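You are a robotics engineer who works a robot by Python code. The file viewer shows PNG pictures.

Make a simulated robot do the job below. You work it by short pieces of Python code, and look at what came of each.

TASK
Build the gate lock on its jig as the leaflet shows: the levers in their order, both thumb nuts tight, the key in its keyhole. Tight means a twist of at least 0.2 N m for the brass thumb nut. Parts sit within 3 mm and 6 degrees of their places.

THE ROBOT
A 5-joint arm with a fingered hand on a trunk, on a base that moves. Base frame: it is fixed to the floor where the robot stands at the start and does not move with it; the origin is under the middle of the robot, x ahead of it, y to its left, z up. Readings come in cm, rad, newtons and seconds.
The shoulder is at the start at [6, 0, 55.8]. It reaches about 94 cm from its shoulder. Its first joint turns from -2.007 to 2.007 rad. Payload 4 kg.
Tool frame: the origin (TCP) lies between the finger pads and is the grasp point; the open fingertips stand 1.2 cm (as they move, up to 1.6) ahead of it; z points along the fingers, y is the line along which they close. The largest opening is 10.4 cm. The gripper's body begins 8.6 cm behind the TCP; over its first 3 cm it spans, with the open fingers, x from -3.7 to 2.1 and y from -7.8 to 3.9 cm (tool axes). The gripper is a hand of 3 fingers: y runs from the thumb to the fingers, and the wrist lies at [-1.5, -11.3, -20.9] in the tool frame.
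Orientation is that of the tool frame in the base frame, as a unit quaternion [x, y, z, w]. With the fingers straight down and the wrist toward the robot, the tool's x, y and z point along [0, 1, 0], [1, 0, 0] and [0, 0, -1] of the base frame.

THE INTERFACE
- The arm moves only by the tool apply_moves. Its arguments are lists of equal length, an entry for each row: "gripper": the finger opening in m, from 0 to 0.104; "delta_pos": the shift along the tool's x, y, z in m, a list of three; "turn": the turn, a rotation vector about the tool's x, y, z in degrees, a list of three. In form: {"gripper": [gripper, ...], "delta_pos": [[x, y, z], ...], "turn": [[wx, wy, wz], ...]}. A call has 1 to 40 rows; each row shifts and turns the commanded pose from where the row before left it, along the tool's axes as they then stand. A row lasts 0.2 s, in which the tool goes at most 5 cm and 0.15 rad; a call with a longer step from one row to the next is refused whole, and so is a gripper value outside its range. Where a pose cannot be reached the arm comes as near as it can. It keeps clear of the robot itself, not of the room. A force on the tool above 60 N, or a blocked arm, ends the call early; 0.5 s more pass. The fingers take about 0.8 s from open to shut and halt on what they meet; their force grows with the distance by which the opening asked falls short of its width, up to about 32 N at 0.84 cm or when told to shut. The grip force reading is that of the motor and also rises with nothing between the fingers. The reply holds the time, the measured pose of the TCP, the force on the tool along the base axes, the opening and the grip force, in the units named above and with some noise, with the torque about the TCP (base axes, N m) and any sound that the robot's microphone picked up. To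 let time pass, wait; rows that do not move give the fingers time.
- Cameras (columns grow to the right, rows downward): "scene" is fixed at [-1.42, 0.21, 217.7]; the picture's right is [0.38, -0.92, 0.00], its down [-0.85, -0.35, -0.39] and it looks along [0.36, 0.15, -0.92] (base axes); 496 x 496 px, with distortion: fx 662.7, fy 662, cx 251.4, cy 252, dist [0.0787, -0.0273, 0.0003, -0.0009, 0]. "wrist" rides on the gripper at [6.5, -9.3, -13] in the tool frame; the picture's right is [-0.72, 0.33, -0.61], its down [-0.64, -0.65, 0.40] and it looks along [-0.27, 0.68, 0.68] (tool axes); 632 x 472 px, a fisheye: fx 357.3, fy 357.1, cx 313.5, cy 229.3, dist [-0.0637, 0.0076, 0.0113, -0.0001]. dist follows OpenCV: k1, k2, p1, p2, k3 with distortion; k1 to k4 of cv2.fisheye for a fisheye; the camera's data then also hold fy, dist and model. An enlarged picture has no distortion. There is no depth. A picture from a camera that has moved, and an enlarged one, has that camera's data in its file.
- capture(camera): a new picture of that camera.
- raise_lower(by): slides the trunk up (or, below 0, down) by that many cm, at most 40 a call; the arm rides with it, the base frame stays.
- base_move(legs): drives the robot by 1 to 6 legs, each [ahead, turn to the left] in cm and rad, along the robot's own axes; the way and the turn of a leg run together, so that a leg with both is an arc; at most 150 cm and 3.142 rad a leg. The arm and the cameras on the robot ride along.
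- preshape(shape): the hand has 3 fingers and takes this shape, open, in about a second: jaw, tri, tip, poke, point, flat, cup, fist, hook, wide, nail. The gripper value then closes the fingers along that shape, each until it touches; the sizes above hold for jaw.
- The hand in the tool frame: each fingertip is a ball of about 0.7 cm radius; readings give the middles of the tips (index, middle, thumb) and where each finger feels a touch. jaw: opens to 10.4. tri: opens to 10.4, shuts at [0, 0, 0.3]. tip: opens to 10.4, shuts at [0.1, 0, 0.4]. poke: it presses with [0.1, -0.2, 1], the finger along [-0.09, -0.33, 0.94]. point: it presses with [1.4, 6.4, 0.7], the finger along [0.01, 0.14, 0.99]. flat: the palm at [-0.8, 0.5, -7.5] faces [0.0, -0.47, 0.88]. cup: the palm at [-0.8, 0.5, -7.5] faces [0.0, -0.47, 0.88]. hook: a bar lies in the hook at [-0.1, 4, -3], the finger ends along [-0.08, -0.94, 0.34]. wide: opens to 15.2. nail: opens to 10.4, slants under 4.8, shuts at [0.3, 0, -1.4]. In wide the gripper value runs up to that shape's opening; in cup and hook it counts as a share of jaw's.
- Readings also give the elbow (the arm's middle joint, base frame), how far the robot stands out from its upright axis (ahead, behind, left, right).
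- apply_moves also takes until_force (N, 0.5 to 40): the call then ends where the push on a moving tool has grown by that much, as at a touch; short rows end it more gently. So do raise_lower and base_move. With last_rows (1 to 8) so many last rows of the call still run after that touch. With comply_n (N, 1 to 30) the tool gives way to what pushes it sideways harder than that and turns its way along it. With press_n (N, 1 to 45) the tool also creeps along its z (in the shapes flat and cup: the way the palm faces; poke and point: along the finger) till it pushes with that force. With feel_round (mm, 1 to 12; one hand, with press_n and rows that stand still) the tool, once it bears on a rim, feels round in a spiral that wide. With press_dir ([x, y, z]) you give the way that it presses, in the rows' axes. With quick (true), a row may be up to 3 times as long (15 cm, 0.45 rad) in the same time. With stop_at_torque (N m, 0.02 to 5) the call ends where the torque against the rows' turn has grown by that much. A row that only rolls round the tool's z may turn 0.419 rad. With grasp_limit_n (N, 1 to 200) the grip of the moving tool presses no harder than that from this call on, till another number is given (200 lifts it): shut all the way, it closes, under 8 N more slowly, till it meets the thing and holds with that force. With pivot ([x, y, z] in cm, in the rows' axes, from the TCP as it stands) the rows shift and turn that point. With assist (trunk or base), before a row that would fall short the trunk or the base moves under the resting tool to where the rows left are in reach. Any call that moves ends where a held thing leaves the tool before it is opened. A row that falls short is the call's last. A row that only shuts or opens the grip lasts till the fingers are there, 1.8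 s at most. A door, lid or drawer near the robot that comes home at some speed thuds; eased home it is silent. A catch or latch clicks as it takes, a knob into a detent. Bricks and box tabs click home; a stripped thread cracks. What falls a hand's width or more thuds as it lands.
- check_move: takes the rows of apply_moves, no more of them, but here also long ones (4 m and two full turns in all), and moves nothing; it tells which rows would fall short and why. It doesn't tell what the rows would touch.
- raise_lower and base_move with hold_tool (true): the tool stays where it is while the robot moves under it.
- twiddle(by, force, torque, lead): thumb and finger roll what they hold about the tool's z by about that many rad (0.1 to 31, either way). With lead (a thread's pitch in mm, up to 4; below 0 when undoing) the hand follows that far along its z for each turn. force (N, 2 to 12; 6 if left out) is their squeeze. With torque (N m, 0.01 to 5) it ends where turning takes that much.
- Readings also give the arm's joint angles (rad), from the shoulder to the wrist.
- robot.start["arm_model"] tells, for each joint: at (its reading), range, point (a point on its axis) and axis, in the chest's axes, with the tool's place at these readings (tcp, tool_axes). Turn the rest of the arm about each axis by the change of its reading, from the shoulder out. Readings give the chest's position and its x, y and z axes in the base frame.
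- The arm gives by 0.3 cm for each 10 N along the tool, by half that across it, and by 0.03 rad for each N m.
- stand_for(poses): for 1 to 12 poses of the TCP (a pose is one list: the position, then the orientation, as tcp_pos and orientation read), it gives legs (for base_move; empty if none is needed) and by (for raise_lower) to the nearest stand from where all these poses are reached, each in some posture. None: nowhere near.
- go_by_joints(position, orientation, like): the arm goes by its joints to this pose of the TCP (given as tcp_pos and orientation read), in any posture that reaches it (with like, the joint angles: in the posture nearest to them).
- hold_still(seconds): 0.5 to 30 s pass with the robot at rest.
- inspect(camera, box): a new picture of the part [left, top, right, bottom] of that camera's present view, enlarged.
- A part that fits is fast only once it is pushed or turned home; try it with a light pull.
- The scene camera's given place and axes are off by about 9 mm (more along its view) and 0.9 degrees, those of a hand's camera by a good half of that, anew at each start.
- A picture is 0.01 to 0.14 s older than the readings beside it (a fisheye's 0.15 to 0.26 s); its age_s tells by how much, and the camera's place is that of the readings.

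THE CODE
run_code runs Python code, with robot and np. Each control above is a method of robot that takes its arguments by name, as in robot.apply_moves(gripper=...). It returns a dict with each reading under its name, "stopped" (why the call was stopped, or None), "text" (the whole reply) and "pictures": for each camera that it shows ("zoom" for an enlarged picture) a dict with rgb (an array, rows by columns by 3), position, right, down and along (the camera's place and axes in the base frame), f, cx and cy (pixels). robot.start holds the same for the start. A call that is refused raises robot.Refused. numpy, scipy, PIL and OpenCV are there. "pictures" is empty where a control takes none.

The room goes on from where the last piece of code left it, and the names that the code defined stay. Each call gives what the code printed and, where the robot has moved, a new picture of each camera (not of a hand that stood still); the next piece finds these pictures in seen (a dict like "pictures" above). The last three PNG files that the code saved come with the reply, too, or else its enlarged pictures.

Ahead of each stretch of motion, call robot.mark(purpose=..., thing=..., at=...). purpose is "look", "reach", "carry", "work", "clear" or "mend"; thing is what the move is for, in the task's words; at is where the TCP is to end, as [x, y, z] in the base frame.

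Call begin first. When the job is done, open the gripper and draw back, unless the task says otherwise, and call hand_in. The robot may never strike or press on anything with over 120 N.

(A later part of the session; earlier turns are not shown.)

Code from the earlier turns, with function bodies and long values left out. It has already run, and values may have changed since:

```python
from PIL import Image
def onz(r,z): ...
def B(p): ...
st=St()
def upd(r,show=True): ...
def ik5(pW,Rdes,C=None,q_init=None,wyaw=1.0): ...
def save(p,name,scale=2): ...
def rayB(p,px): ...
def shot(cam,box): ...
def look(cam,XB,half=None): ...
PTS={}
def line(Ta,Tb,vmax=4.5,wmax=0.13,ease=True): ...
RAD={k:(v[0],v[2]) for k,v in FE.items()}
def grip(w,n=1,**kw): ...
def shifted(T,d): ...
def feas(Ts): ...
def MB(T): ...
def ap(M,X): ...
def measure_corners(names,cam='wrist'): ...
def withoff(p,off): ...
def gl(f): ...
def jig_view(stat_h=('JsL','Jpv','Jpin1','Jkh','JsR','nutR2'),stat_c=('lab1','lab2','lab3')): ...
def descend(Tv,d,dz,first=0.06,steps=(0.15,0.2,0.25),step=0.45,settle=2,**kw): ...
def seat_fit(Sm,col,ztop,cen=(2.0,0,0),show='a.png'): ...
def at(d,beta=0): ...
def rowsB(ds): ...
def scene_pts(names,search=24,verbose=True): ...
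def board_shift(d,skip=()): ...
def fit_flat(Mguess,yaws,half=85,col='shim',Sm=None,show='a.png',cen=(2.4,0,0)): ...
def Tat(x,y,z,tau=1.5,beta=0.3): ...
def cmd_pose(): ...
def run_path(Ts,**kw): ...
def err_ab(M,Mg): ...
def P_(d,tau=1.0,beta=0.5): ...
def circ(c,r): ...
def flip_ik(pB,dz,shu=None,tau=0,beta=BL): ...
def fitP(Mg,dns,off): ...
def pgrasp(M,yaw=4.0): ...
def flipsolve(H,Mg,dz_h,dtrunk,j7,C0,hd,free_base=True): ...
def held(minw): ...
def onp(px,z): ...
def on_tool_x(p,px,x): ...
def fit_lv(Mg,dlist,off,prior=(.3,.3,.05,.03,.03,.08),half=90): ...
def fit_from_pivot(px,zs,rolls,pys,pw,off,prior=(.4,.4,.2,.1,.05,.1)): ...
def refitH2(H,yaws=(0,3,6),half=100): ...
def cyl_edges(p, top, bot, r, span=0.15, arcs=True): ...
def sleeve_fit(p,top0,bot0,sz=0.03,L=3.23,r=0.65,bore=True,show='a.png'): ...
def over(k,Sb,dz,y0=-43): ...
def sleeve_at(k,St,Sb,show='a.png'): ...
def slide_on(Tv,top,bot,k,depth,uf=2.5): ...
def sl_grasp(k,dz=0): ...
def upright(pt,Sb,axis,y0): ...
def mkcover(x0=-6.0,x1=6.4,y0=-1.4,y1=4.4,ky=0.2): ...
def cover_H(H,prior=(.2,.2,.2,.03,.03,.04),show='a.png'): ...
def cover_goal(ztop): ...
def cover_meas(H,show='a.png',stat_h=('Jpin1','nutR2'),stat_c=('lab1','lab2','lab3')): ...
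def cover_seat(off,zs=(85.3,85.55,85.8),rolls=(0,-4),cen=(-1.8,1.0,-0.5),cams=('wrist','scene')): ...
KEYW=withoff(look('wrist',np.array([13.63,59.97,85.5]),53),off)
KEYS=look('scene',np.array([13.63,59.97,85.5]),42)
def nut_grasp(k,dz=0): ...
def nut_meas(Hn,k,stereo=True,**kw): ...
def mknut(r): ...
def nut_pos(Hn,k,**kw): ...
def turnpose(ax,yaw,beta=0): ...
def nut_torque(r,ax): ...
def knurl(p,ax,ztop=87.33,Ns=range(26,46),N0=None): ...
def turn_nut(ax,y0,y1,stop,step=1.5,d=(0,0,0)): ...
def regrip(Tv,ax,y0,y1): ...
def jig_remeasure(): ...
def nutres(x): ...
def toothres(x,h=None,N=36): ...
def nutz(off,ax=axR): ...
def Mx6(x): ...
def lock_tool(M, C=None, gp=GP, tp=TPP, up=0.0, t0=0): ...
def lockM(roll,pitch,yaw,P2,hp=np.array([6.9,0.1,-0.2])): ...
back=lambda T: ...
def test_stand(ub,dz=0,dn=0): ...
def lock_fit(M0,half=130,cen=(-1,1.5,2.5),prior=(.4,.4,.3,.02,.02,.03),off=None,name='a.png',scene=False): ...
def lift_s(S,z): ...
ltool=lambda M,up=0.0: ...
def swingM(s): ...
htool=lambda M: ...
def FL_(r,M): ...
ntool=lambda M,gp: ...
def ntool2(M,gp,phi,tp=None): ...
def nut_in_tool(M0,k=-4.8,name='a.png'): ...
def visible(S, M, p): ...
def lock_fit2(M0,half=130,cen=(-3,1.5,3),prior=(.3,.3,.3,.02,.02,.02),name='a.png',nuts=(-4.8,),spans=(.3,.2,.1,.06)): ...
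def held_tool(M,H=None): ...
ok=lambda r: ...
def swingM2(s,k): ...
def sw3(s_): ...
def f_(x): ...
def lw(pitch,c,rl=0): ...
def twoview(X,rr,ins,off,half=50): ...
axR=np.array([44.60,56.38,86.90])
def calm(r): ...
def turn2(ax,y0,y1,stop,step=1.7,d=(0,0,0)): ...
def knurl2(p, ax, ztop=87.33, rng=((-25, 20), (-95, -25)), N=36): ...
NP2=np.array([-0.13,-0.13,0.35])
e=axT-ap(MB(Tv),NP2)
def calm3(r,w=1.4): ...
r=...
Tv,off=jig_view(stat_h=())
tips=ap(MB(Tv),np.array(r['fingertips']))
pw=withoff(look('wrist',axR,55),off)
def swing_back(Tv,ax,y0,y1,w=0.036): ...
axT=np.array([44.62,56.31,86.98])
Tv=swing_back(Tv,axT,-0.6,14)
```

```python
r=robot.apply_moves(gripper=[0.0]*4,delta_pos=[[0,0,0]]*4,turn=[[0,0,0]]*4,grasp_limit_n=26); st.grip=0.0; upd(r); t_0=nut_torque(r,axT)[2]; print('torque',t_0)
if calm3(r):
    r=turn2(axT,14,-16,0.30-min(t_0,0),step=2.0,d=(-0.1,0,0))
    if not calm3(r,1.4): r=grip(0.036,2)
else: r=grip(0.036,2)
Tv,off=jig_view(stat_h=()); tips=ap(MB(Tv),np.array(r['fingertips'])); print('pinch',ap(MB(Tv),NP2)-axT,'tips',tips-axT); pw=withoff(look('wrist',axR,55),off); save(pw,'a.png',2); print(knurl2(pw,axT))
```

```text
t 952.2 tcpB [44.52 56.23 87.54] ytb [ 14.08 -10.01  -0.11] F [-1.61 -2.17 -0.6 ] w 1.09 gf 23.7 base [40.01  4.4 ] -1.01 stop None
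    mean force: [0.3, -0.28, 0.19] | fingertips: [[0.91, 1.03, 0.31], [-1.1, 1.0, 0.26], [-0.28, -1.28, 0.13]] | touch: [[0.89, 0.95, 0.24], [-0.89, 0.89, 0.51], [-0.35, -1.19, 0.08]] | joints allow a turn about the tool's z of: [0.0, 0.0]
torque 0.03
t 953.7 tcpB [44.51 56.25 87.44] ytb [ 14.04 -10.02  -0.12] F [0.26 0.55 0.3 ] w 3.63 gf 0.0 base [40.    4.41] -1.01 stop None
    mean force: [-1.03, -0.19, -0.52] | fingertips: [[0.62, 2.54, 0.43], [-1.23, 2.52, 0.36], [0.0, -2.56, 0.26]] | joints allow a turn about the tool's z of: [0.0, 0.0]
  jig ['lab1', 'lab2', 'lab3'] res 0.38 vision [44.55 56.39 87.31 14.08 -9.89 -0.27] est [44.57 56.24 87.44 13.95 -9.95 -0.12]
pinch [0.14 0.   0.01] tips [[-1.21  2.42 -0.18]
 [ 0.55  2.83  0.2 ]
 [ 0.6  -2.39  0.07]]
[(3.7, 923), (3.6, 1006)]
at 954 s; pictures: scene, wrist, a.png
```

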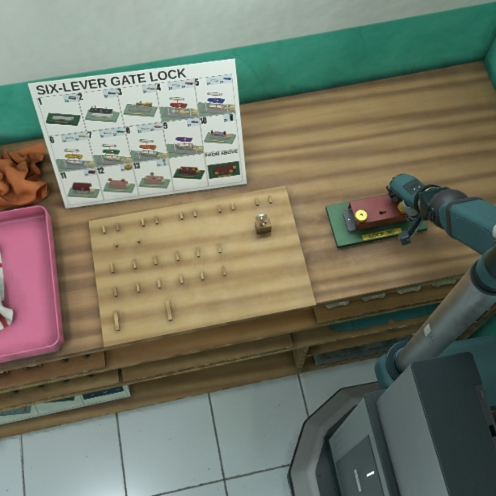

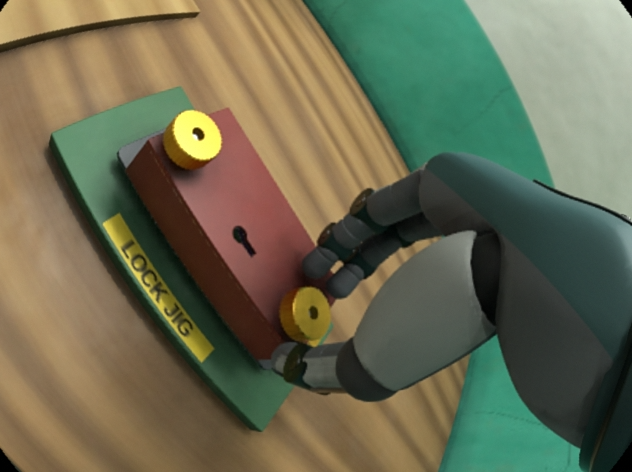

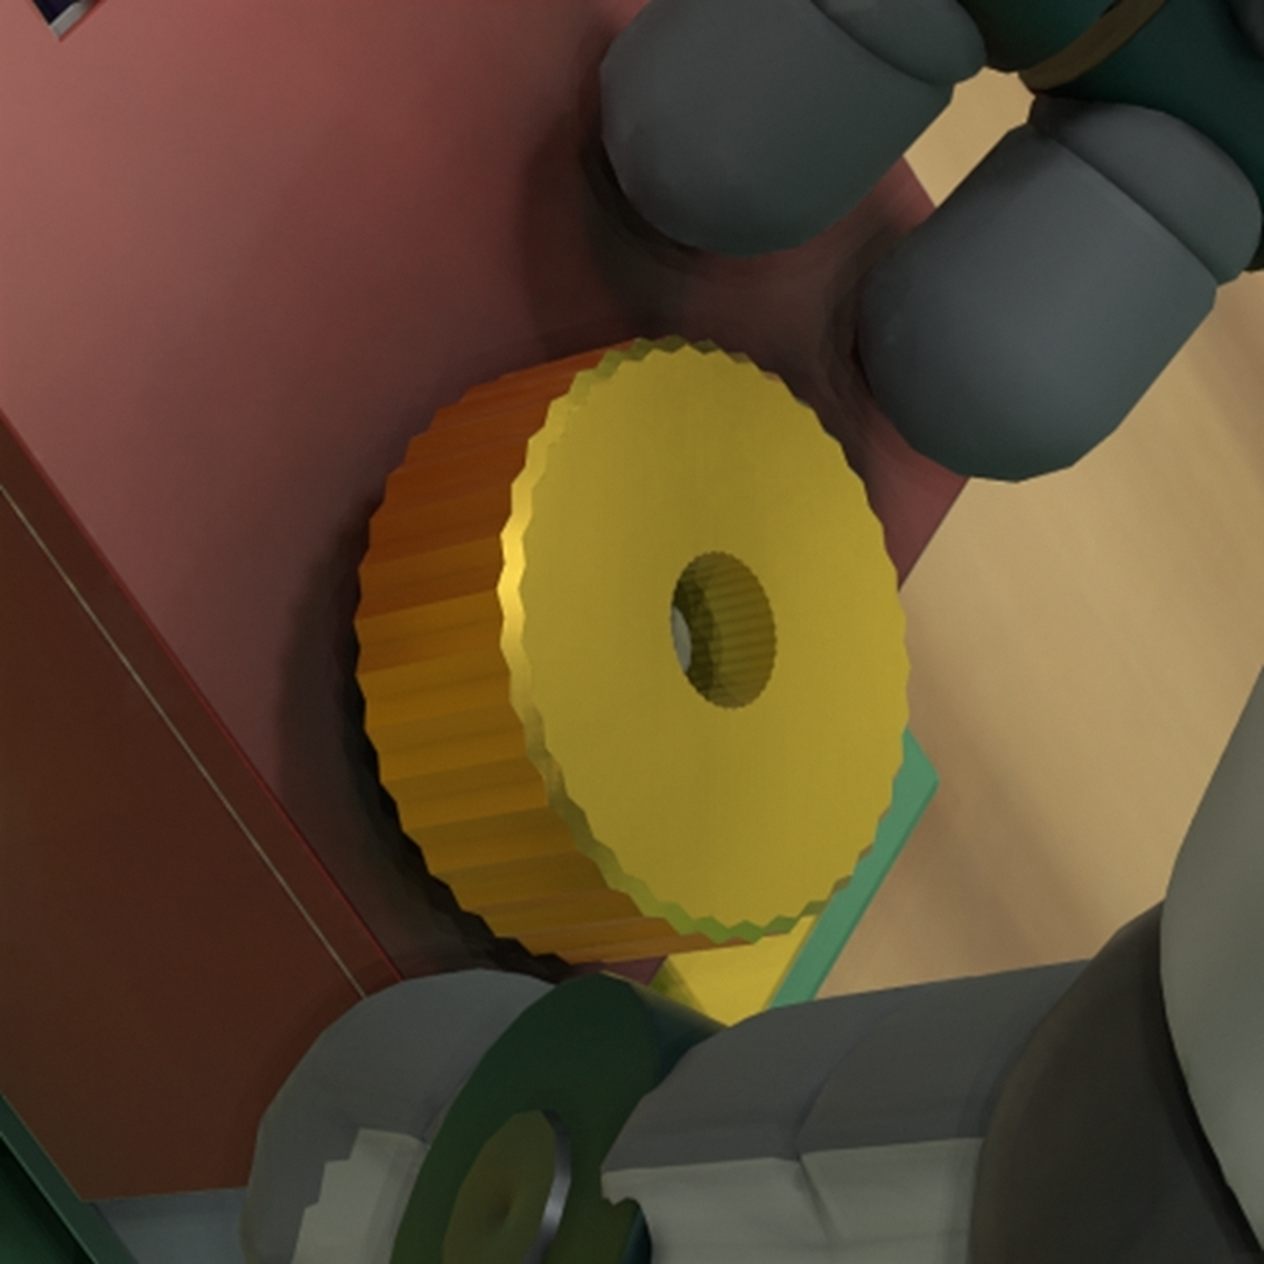

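```python
BT=-3.5; axT=np.array([44.62,56.31,87.05]); NP2=np.array([-0.07,-0.15,0.33])
_tp=turnpose
def turnpose(ax,yaw,beta=None): return _tp(ax,yaw,BT if beta is None else beta)
Tg=turnpose(axT,14); q,Ta=ik5(Tv[:3,3],Tv[:3,:3]); Ta[:3,3]=Tv[:3,3]
r=run_path([Ta]+feas(line(Ta,Tg,0.2,0.03,ease=False)[1:]),grip=0.036,settle=3,check=True)
Tv,off=jig_view(stat_h=()); nom=np.array([[0.6,1.3,0.37],[-1.1,1.3,0.36],[0,-1.85,0.26]])
print('closed tips would be at',ap(MB(Tv),nom).round(2).tolist(),'axis in tool',ap(np.linalg.inv(MB(Tv)),axT))
```

```text
t 955.0 tcpB [44.49 56.24 87.46] ytb [ 14.59 -11.21  -3.46] F [0.11 0.16 1.1 ] w 3.65 gf 0.1 base [40.    4.42] -1.01 stop None
    mean force: [-0.02, -0.04, 0.38] | fingertips: [[0.62, 2.54, 0.43], [-1.23, 2.52, 0.36], [0.0, -2.56, 0.26]] | joints allow a turn about the tool's z of: [0.0, 0.0]
  jig ['lab1', 'lab2', 'lab3'] res 0.33 vision [ 44.52  56.36  87.35  14.69 -11.18  -3.59] est [ 44.54  56.2   87.52  14.55 -11.13  -3.55]
closed tips would be at [[43.68, 57.51, 86.95], [45.3, 57.91, 87.29], [45.03, 54.6, 86.98]] axis in tool [-0.03 -0.09  0.3 ]
at 955 s; pictures: scene, wrist, 3902_zoom.png, 3903_zoom.png, 3904_zoom.png
```

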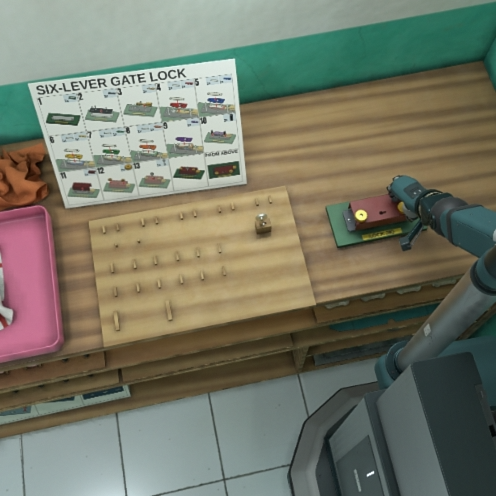

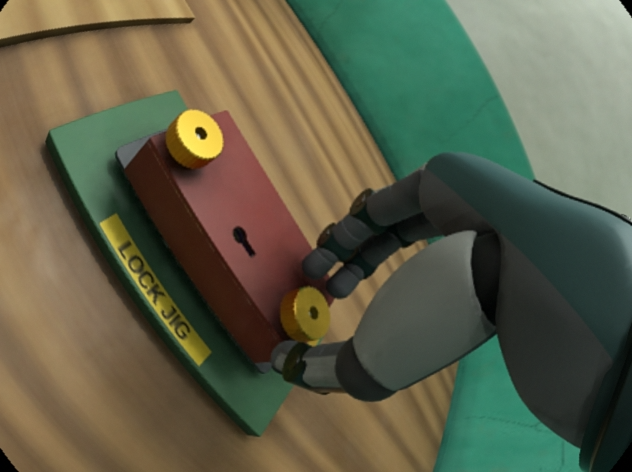

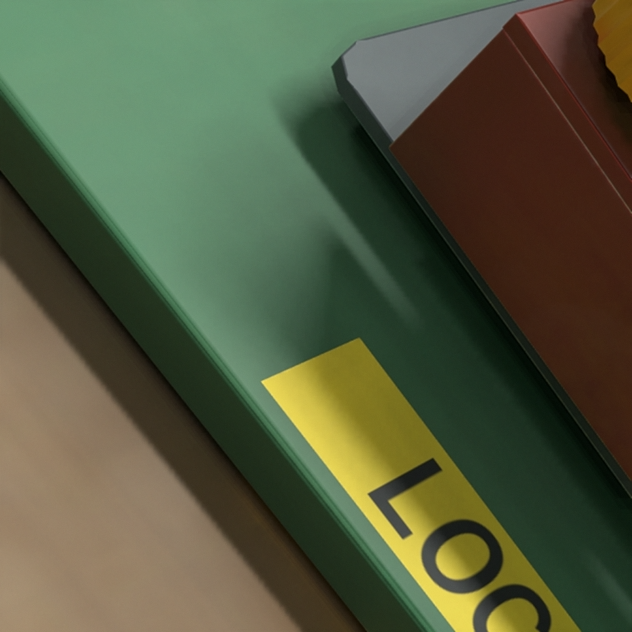

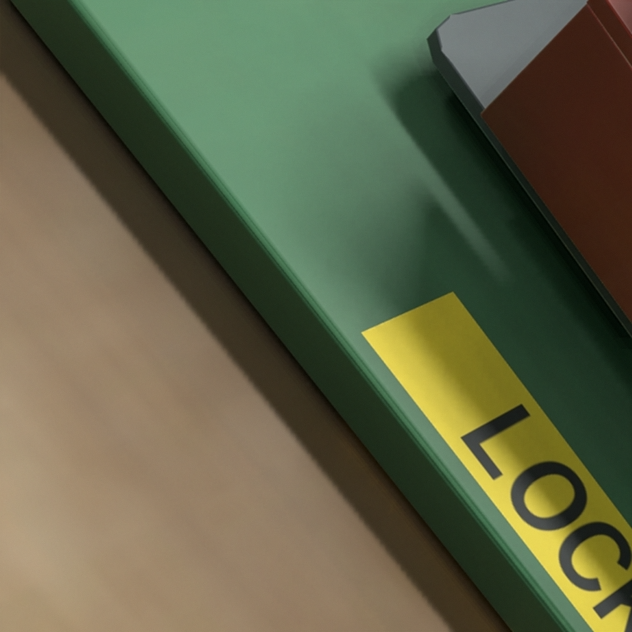

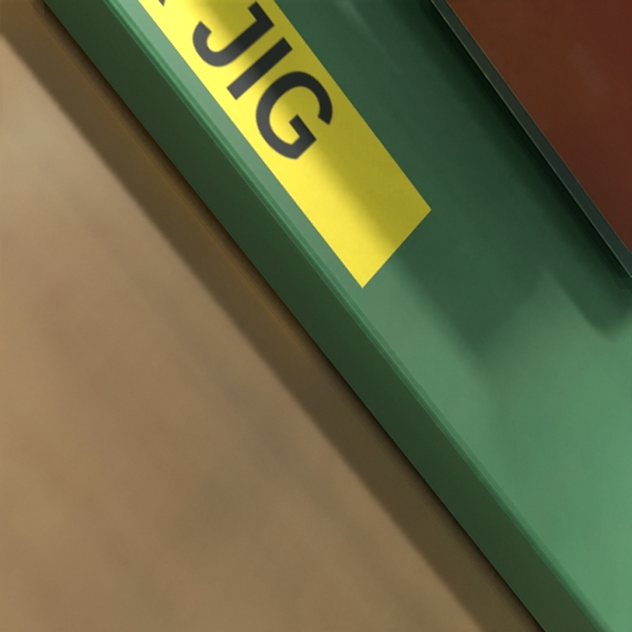

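```python
axT=np.array([44.62,56.31,86.99])
Tg=turnpose(axT,10); q,Ta=ik5(Tv[:3,3],Tv[:3,:3]); Ta[:3,3]=Tv[:3,3]
r=run_path([Ta]+feas(line(Ta,Tg,0.2,0.05,ease=False)[1:]),grip=0.036,settle=3,check=True)
Tv,off=jig_view(stat_h=()); tz=ap(MB(Tv),nom); axt=ap(np.linalg.inv(MB(Tv)),axT)
print('closed tips would be at',tz.round(2).tolist(),'axis in tool',axt)
def grip_turn(y0,y1,f=22,d=(0,0,0)):
    r=robot.apply_moves(gripper=[0.0]*3,delta_pos=[[0,0,0]]*3,turn=[[0,0,0]]*3,grasp_limit_n=f); st.grip=0.0; upd(r); t_0=nut_torque(r,axT)[2]; print('torque',t_0)
    if calm3(r):
        r=turn2(axT,y0,y1,0.30-min(t_0,0),step=2.0,d=d)
        if not calm3(r,1.4): r=grip(0.036,2)
    else: r=grip(0.036,2)
    Tv,off=jig_view(stat_h=()); tips=ap(MB(Tv),np.array(r['fingertips'])); print('pinch',ap(MB(Tv),NP2)-axT,'tips',tips.round(2).tolist()); pw=withoff(look('wrist',axR,55),off); save(pw,'a.png',2); print(knurl2(pw,axT)); return Tv
if tz[0,2]>86.87 and tz[1,2]<87.22 and abs(axt[0]+0.08)<0.17: Tv=grip_turn(10,-15)
```

```text
t 956.1 tcpB [44.5  56.27 87.41] ytb [10.5  -7.97 -3.56] F [-0.5  -0.38 -0.8 ] w 3.65 gf 0.0 base [40.    4.41] -1.01 stop None
    mean force: [-0.13, -0.19, -0.01] | fingertips: [[0.62, 2.54, 0.43], [-1.23, 2.52, 0.36], [0.0, -2.56, 0.26]] | joints allow a turn about the tool's z of: [0.0, 0.0]
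  jig ['lab1', 'lab2', 'lab3'] res 0.26 vision [44.5  56.45 87.29 10.54 -7.85 -3.58] est [44.53 56.29 87.41 10.34 -7.87 -3.51]
closed tips would be at [[43.73, 57.65, 86.92], [45.38, 57.95, 87.16], [44.87, 54.66, 86.92]] axis in tool [-0.05 -0.18  0.3 ]
t 957.9 tcpB [44.54 56.27 87.45] ytb [10.5  -7.97 -3.56] F [-0.18 -0.97  0.3 ] w 1.78 gf 15.3 base [40.    4.42] -1.0 stop None
    mean force: [-0.27, 0.36, 0.07] | fingertips: [[0.58, 1.4, 0.47], [-1.16, 1.38, 0.39], [0.13, -2.02, 0.32]] | touch: [[0.48, 0.99, 0.32], [-0.84, 0.83, 0.28], [-0.04, -1.37, 0.32]] | joints allow a turn about the tool's z of: [0.0, 0.0]
torque -0.03
t 962.2 tcpB [44.53 56.32 87.48] ytb [-15.14  11.69  -3.4 ] F [ 0.83 -0.2   0.8 ] w 1.62 gf 21.8 base [40.    4.42] -1.01 stop None
    fingertips: [[0.65, 1.31, 0.42], [-1.17, 1.33, 0.39], [-0.09, -1.9, 0.3]] | touch: [[0.42, 1.03, 0.27], [-1.0, 1.01, 0.43], [0.08, -1.42, 0.37]] | joints allow a turn about the tool's z of: [0.0, 0.0]
torque [-0.03 -0.09  0.21] [-0.   -0.11  0.26] F [ 0.4  -0.19  0.07] 1.63 [[0.59, 1.38, 0.37], [-1.17, 1.33, 0.39], [-0.01, -1.69, 0.35]] [[0.4, 1.02, 0.28], [-0.92, 0.94, 0.36], [0.0, -1.41, 0.36]]
  jig ['lab1', 'lab2', 'lab3'] res 0.15 vision [ 44.52  56.43  87.3  -15.08  11.73  -3.44] est [ 44.49  56.27  87.43 -15.18  11.73  -3.41]
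pinch [-0.13 -0.01 -0.03] tips [[44.25, 57.94, 87.14], [45.9, 57.47, 86.76], [44.03, 54.84, 86.86]]
[(-4.9, 1864), (-4.8, 1065)]
at 963 s; pictures: scene, wrist, a.png
```

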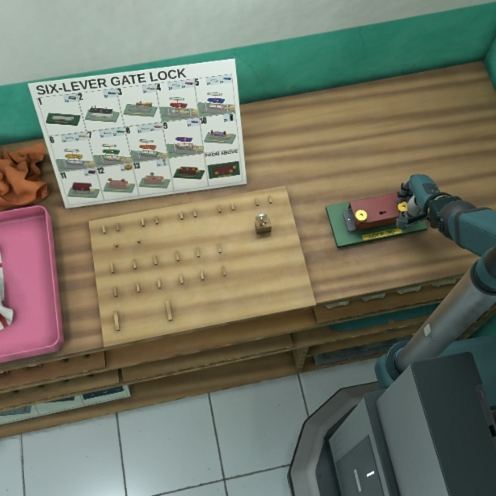

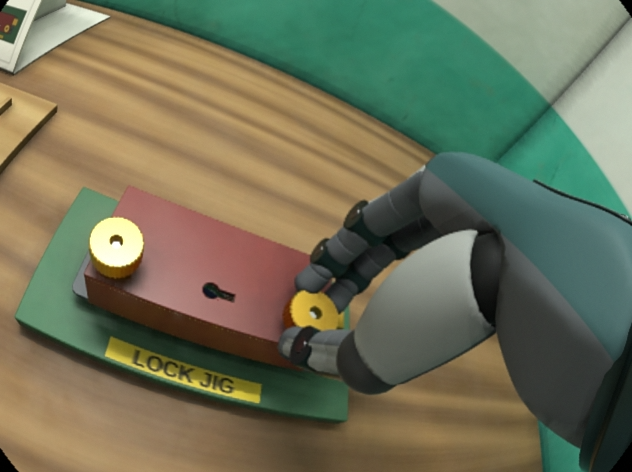

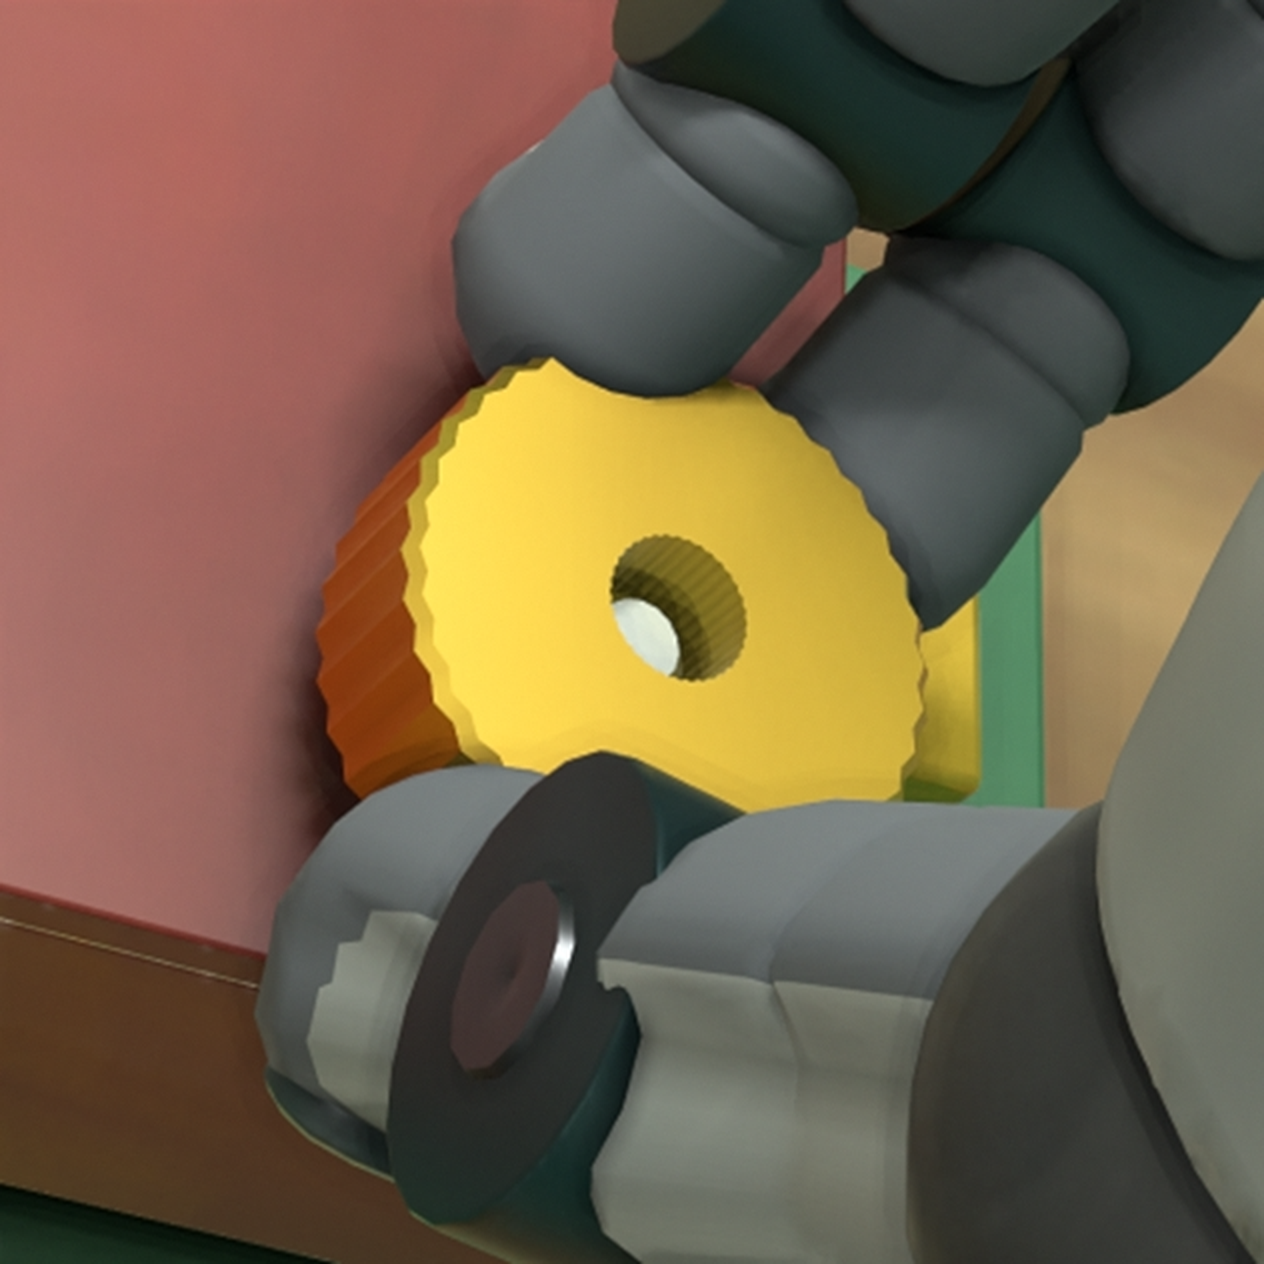

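```python
c=robot.capture(camera='wrist'); print([k for k in c.keys()])
r=upd(robot.hold_still(seconds=0.5),False); print(nut_torque(r,axT))
Tv=swing_back(Tv,axT,-15.1,10)
tz=ap(MB(Tv),nom); axt=ap(np.linalg.inv(MB(Tv)),axT); print('closed tips would be at',tz.round(2).tolist(),'axis in tool',axt)
```

```text
['stopped', 'text', 'taken', 'pictures']
[-0.03 -0.07  0.25]
t 965.3 tcpB [44.6  56.36 87.47] ytb [10.26 -8.02 -3.73] F [-0.   -0.36  0.  ] w 3.73 gf 0.0 base [40.    4.41] -1.01 stop None
    mean force: [-0.01, -0.09, -0.13] | fingertips: [[0.54, 2.53, 0.41], [-1.11, 2.5, 0.41], [0.02, -2.61, 0.34]] | joints allow a turn about the tool's z of: [0.0, 0.0]
  jig ['lab1', 'lab2', 'lab3'] res 0.13 vision [44.65 56.36 87.28 10.51 -7.95 -3.7 ] est [44.66 56.28 87.44 10.32 -7.96 -3.61]
pinch [ 0.17 -0.05 -0.04] tips [[-0.91, 2.48, -0.03], [0.71, 2.73, 0.2], [0.53, -2.48, -0.22]] None axis in tool [ 0.08 -0.06  0.28]
[(-3.3, 898), (-3.7, 955)]
closed tips would be at [[43.87, 57.57, 86.91], [45.53, 57.86, 87.16], [45.02, 54.57, 86.9]] axis in tool [ 0.08 -0.06  0.28]
at 965 s; pictures: scene, wrist, a.png
```

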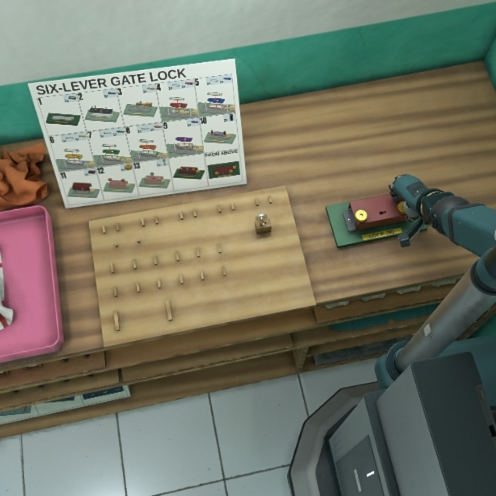

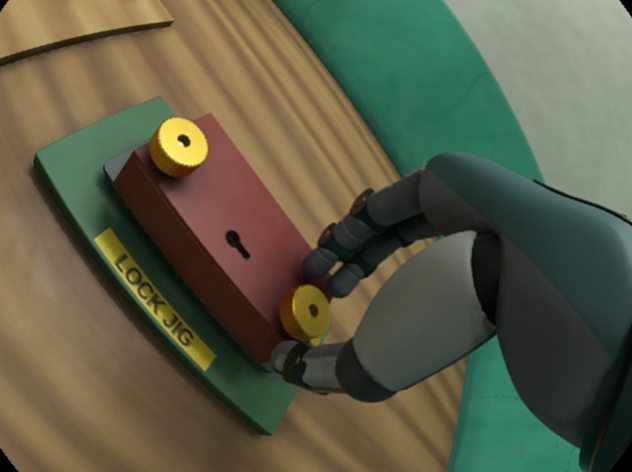

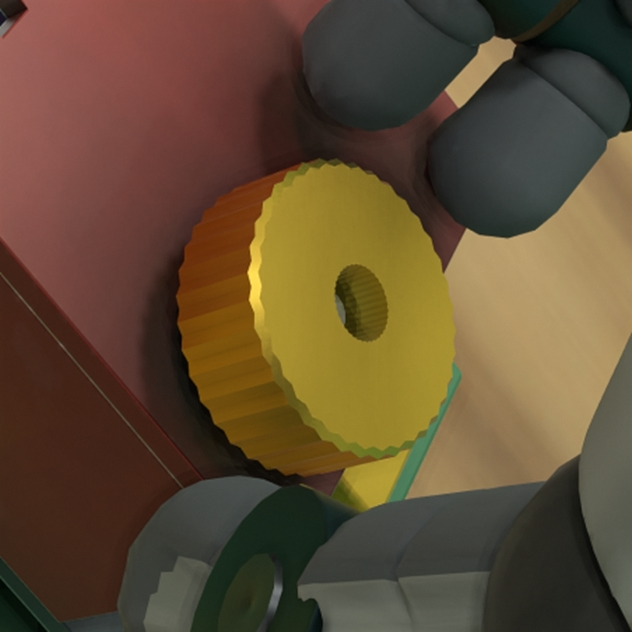

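```python
q,Ta=ik5(Tv[:3,3],Tv[:3,:3]); Ta[:3,3]=Tv[:3,3]
r=run_path([Ta]+feas([shifted(Ta,[-0.15,0.04,0.03])]),grip=0.036,settle=2,check=False)
Tv,off=jig_view(stat_h=()); tz=ap(MB(Tv),nom); axt=ap(np.linalg.inv(MB(Tv)),axT); print('closed tips would be at',tz.round(2).tolist(),'axis in tool',axt)
if tz[0,2]>86.87 and tz[1,2]<87.24 and abs(axt[0]+0.08)<0.15:
    Tv=grip_turn(10.3,-17,f=23)
    if st.grip<0.01:
        r=upd(robot.hold_still(seconds=0.5),False); print(nut_torque(r,axT)); r=grip(0.036,2)
```

```text
t 966.6 tcpB [44.44 56.29 87.44] ytb [10.41 -7.87 -3.78] F [-0.36  0.37 -0.4 ] w 3.73 gf 0.0 base [40.   4.4] -1.01 stop None
    mean force: [-0.25, -0.24, 0.04] | fingertips: [[0.54, 2.53, 0.41], [-1.11, 2.5, 0.41], [0.02, -2.61, 0.34]] | joints allow a turn about the tool's z of: [0.0, 0.0]
  jig ['lab1', 'lab2', 'lab3'] res 0.26 vision [44.53 56.42 87.25 10.51 -7.89 -3.69] est [44.39 56.24 87.48 10.52 -7.87 -3.75]
closed tips would be at [[43.75, 57.62, 86.88], [45.41, 57.92, 87.13], [44.89, 54.63, 86.87]] axis in tool [-0.04 -0.14  0.26]
t 968.3 tcpB [44.39 56.3  87.39] ytb [10.49 -7.71 -3.58] F [-2.07 -1.25 -0.8 ] w 1.78 gf 22.2 base [39.98  4.4 ] -1.0 stop None
    mean force: [-0.57, 0.4, 0.04] | fingertips: [[0.55, 1.27, 0.34], [-1.07, 1.36, 0.38], [0.08, -1.88, 0.3]] | touch: [[0.3, 0.92, 0.34], [-0.86, 0.96, 0.29], [-0.05, -1.42, 0.25]] | joints allow a turn about the tool's z of: [0.0, 0.0]
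torque 0.04
t 972.2 tcpB [44.45 56.32 87.47] ytb [-17.25  13.67  -3.64] F [-1.3   0.41 -0.3 ] w 1.75 gf 22.9 base [39.99  4.41] -1.01 stop None
    fingertips: [[0.54, 1.18, 0.31], [-1.07, 1.47, 0.26], [-0.17, -1.8, 0.18]] | touch: [[0.34, 1.0, 0.26], [-0.87, 1.09, 0.31], [-0.25, -1.37, 0.31]] | joints allow a turn about the tool's z of: [0.0, 0.0]
torque [ 0.   -0.06  0.26] [-0.03 -0.09  0.08] F [-2.33 -0.55 -0.21] 1.75 [[0.54, 1.18, 0.31], [-1.07, 1.47, 0.26], [0.38, -1.58, 0.08]] [[0.41, 0.87, 0.19], [-0.95, 1.03, 0.32], [0.28, -1.2, 0.15]]
  jig ['lab1', 'lab2', 'lab3'] res 0.25 vision [ 44.35  56.43  87.37 -17.17  13.47  -3.75] est [ 44.32  56.4   87.54 -17.09  13.61  -3.78]
pinch [-0.32 -0.    0.03] tips [[44.13, 57.74, 87.27], [45.73, 57.57, 86.96], [43.51, 55.03, 87.28]]
[(4.1, 1844), (4.4, 964)]
[-0.05 -0.03  0.04]
t 975.8 tcpB [44.51 56.67 87.78] ytb [-17.57  13.78  -3.54] F [ 0.69 -0.23  0.9 ] w 3.61 gf 0.0 base [40.07  4.51] -1.01 stop None
    mean force: [4.51, 3.27, 3.56] | fingertips: [[0.61, 2.43, 0.43], [-1.1, 2.46, 0.42], [-0.02, -2.74, 0.24]] | joints allow a turn about the tool's z of: [0.0, 0.0]
at 976 s; pictures: scene, wrist, a.png
```

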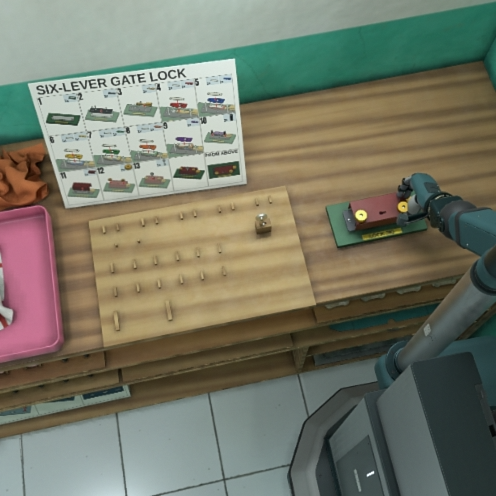

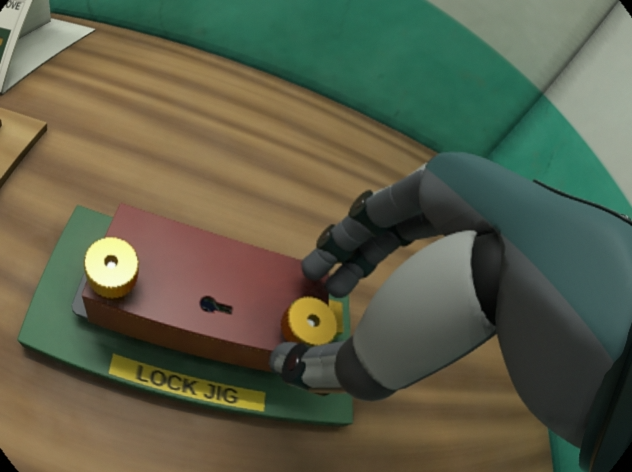

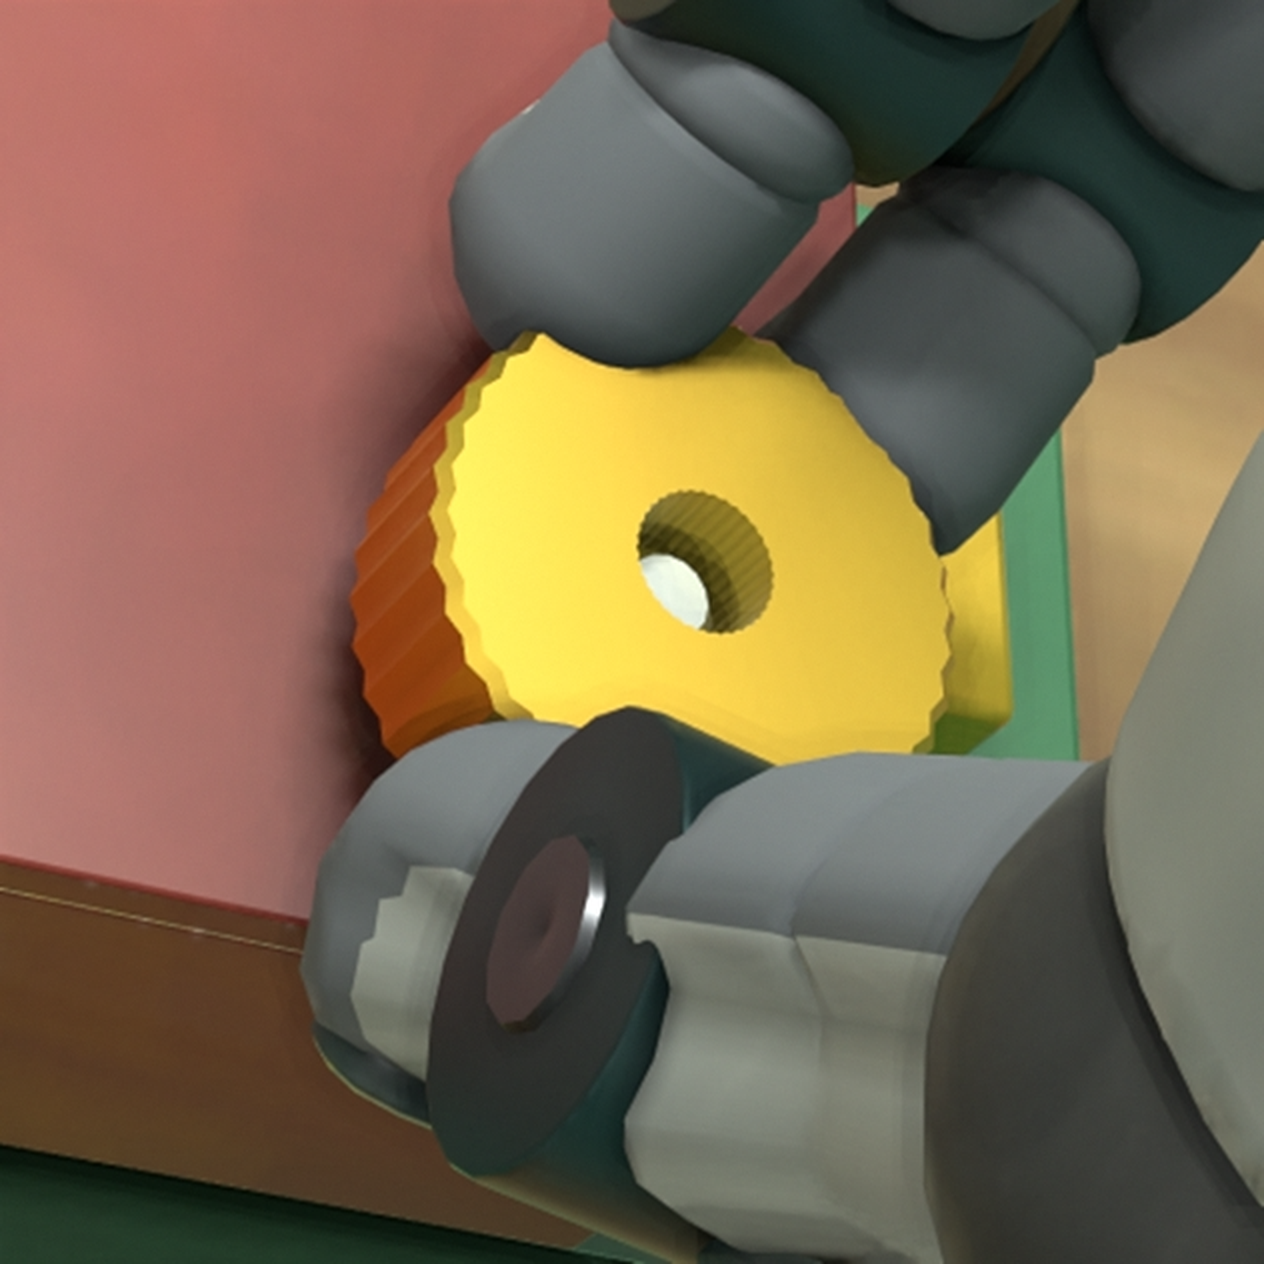

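```python
for k,p_,px in measure_corners(('lab1','lab2','lab3'),cam='scene'):
    X=onz(rayB(p_,px),PTS[k][2]); print(k,X,(X-PTS[k])[:2])
Tv,off=jig_view(stat_h=()); pw=withoff(look('wrist',axR,55),off); print(knurl2(pw,axT))
for k,X,rr in (('nutL',(35.0,56.26,87.33),.32),('nutR',(44.62,56.31,87.33),.32),('kh',(39.86,56.53,85.8),.42)): print(k,twoview(np.array(X),rr,0,off))
pk=withoff(look('wrist',np.array([40.2,56.53,85.8]),40),off); im=np.clip((pk['rgb']/255.)**0.6*255,0,255).astype(np.uint8); Image.fromarray(im).resize((1264,1264),Image.LANCZOS).save('a.png')
ks=look('scene',np.array([13.63,59.97,86.]),20); save(ks,'b.png',2)
lf=shot('scene',[130,135,250,205]); save(lf,'c.png',2)
```

```text
lab1 [35.56 54.03 81.22] [0.02 0.01]
lab2 [35.56 52.82 81.22] [0.02 0.01]
lab3 [44.58 52.89 81.22] [0.02 0.01]
  jig ['lab1', 'lab2', 'lab3'] res 0.28 vision [ 44.5   56.75  87.56 -17.54  13.89  -3.58] est [ 44.51  56.65  87.72 -17.64  13.84  -3.54]
[(-4.5, 1996), (-3.9, 972)]
nutL {'w': array([35.06, 56.25, 87.33]), 's': array([35.05, 56.25, 87.33]), 'tri': array([35.06, 56.25, 87.33]), 'gap': np.float64(0.0)}
nutR {'w': array([44.65, 56.32, 87.33]), 's': array([44.66, 56.33, 87.33]), 'tri': array([44.69, 56.36, 87.26]), 'gap': np.float64(0.0)}
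kh {'w': array([39.89, 56.54, 85.8 ]), 's': array([39.91, 56.55, 85.8 ]), 'tri': array([39.89, 56.52, 85.84]), 'gap': np.float64(0.01)}
at 976 s; pictures: a.png, b.png, c.png
```

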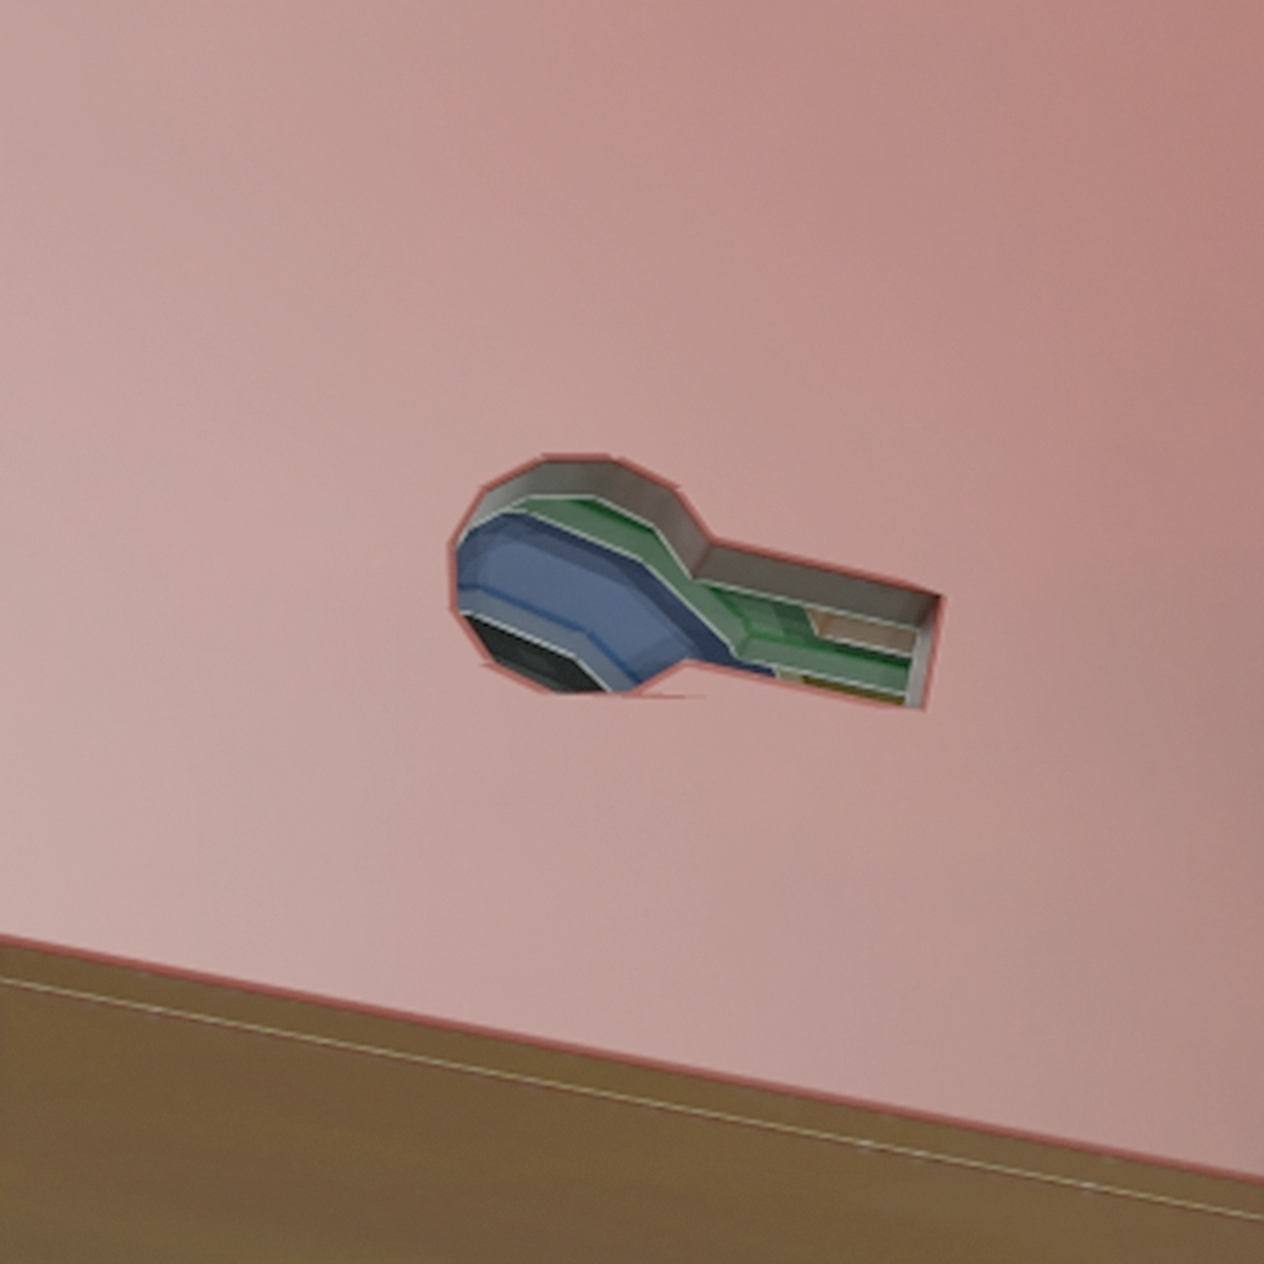

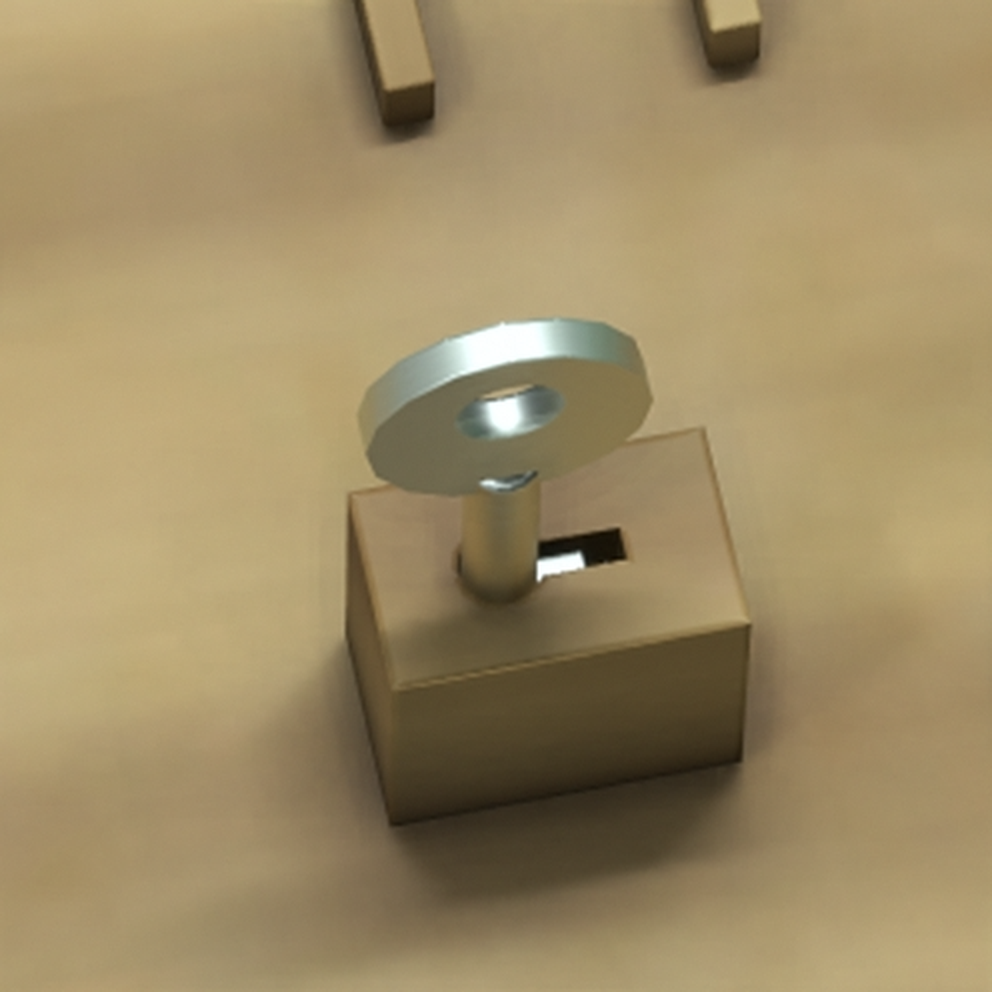

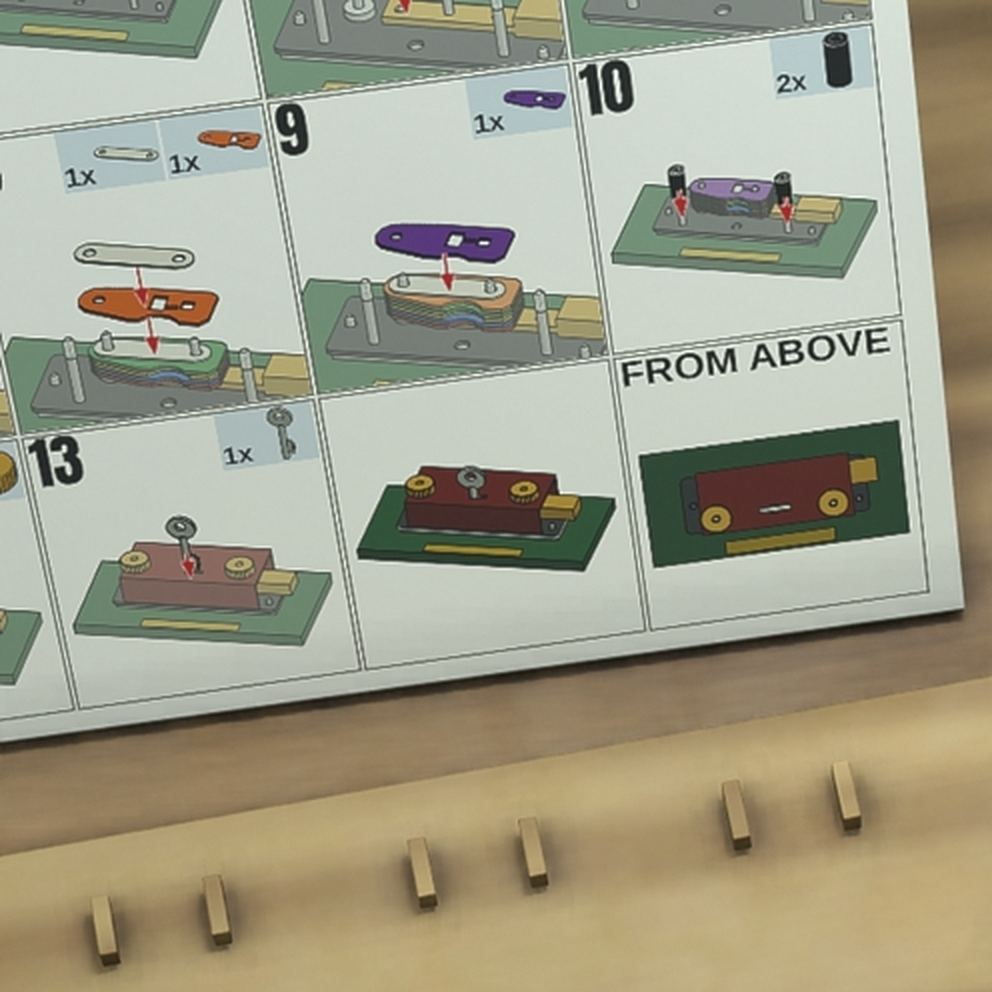

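```python
for k,X in (('lab1',(35.56,54.03)),('lab2',(35.56,52.82)),('lab3',(44.58,52.89))): PTS[k][:2]=X
PTS['nut1']=np.array([35.05,56.25,87.33]); PTS['nut2']=np.array([44.66,56.33,87.33]); RAD['nut2']=(0.32,0); KH=np.array([39.90,56.54,85.80])
zb=83.9
for nm,a in (('blkFL',(398,688)),('blkFR',(750,622)),('blkBR',(704,428)),('blkBL',(349,494)),('slotBR',(620,528)),('slotFR',(627,562))): print(nm,onz(rayB(ks,np.array(a)/2-.25),zb))
for nm,a in (('footFL',(392,825)),('footFR',(741,761))): print(nm,onz(rayB(ks,np.array(a)/2-.25),80.85))
save(KEYW,'a.png',2); save(KEYS,'b.png',2)
print(KEYW['position'],B(np.array(KEYW['position'])))
```

```text
blkFL [12.49 59.17 83.9 ]
blkFR [15.73 59.17 83.9 ]
blkBR [15.73 61.15 83.9 ]
blkBL [12.45 61.15 83.9 ]
slotBR [14.78 60.32 83.9 ]
slotFR [14.77 59.98 83.9 ]
footFL [12.47 59.21 80.85]
footFR [15.73 59.19 80.85]
[ 46.69   7.24 102.04] [ 20.43  42.6  102.04]
at 976 s; pictures: a.png, b.png
```

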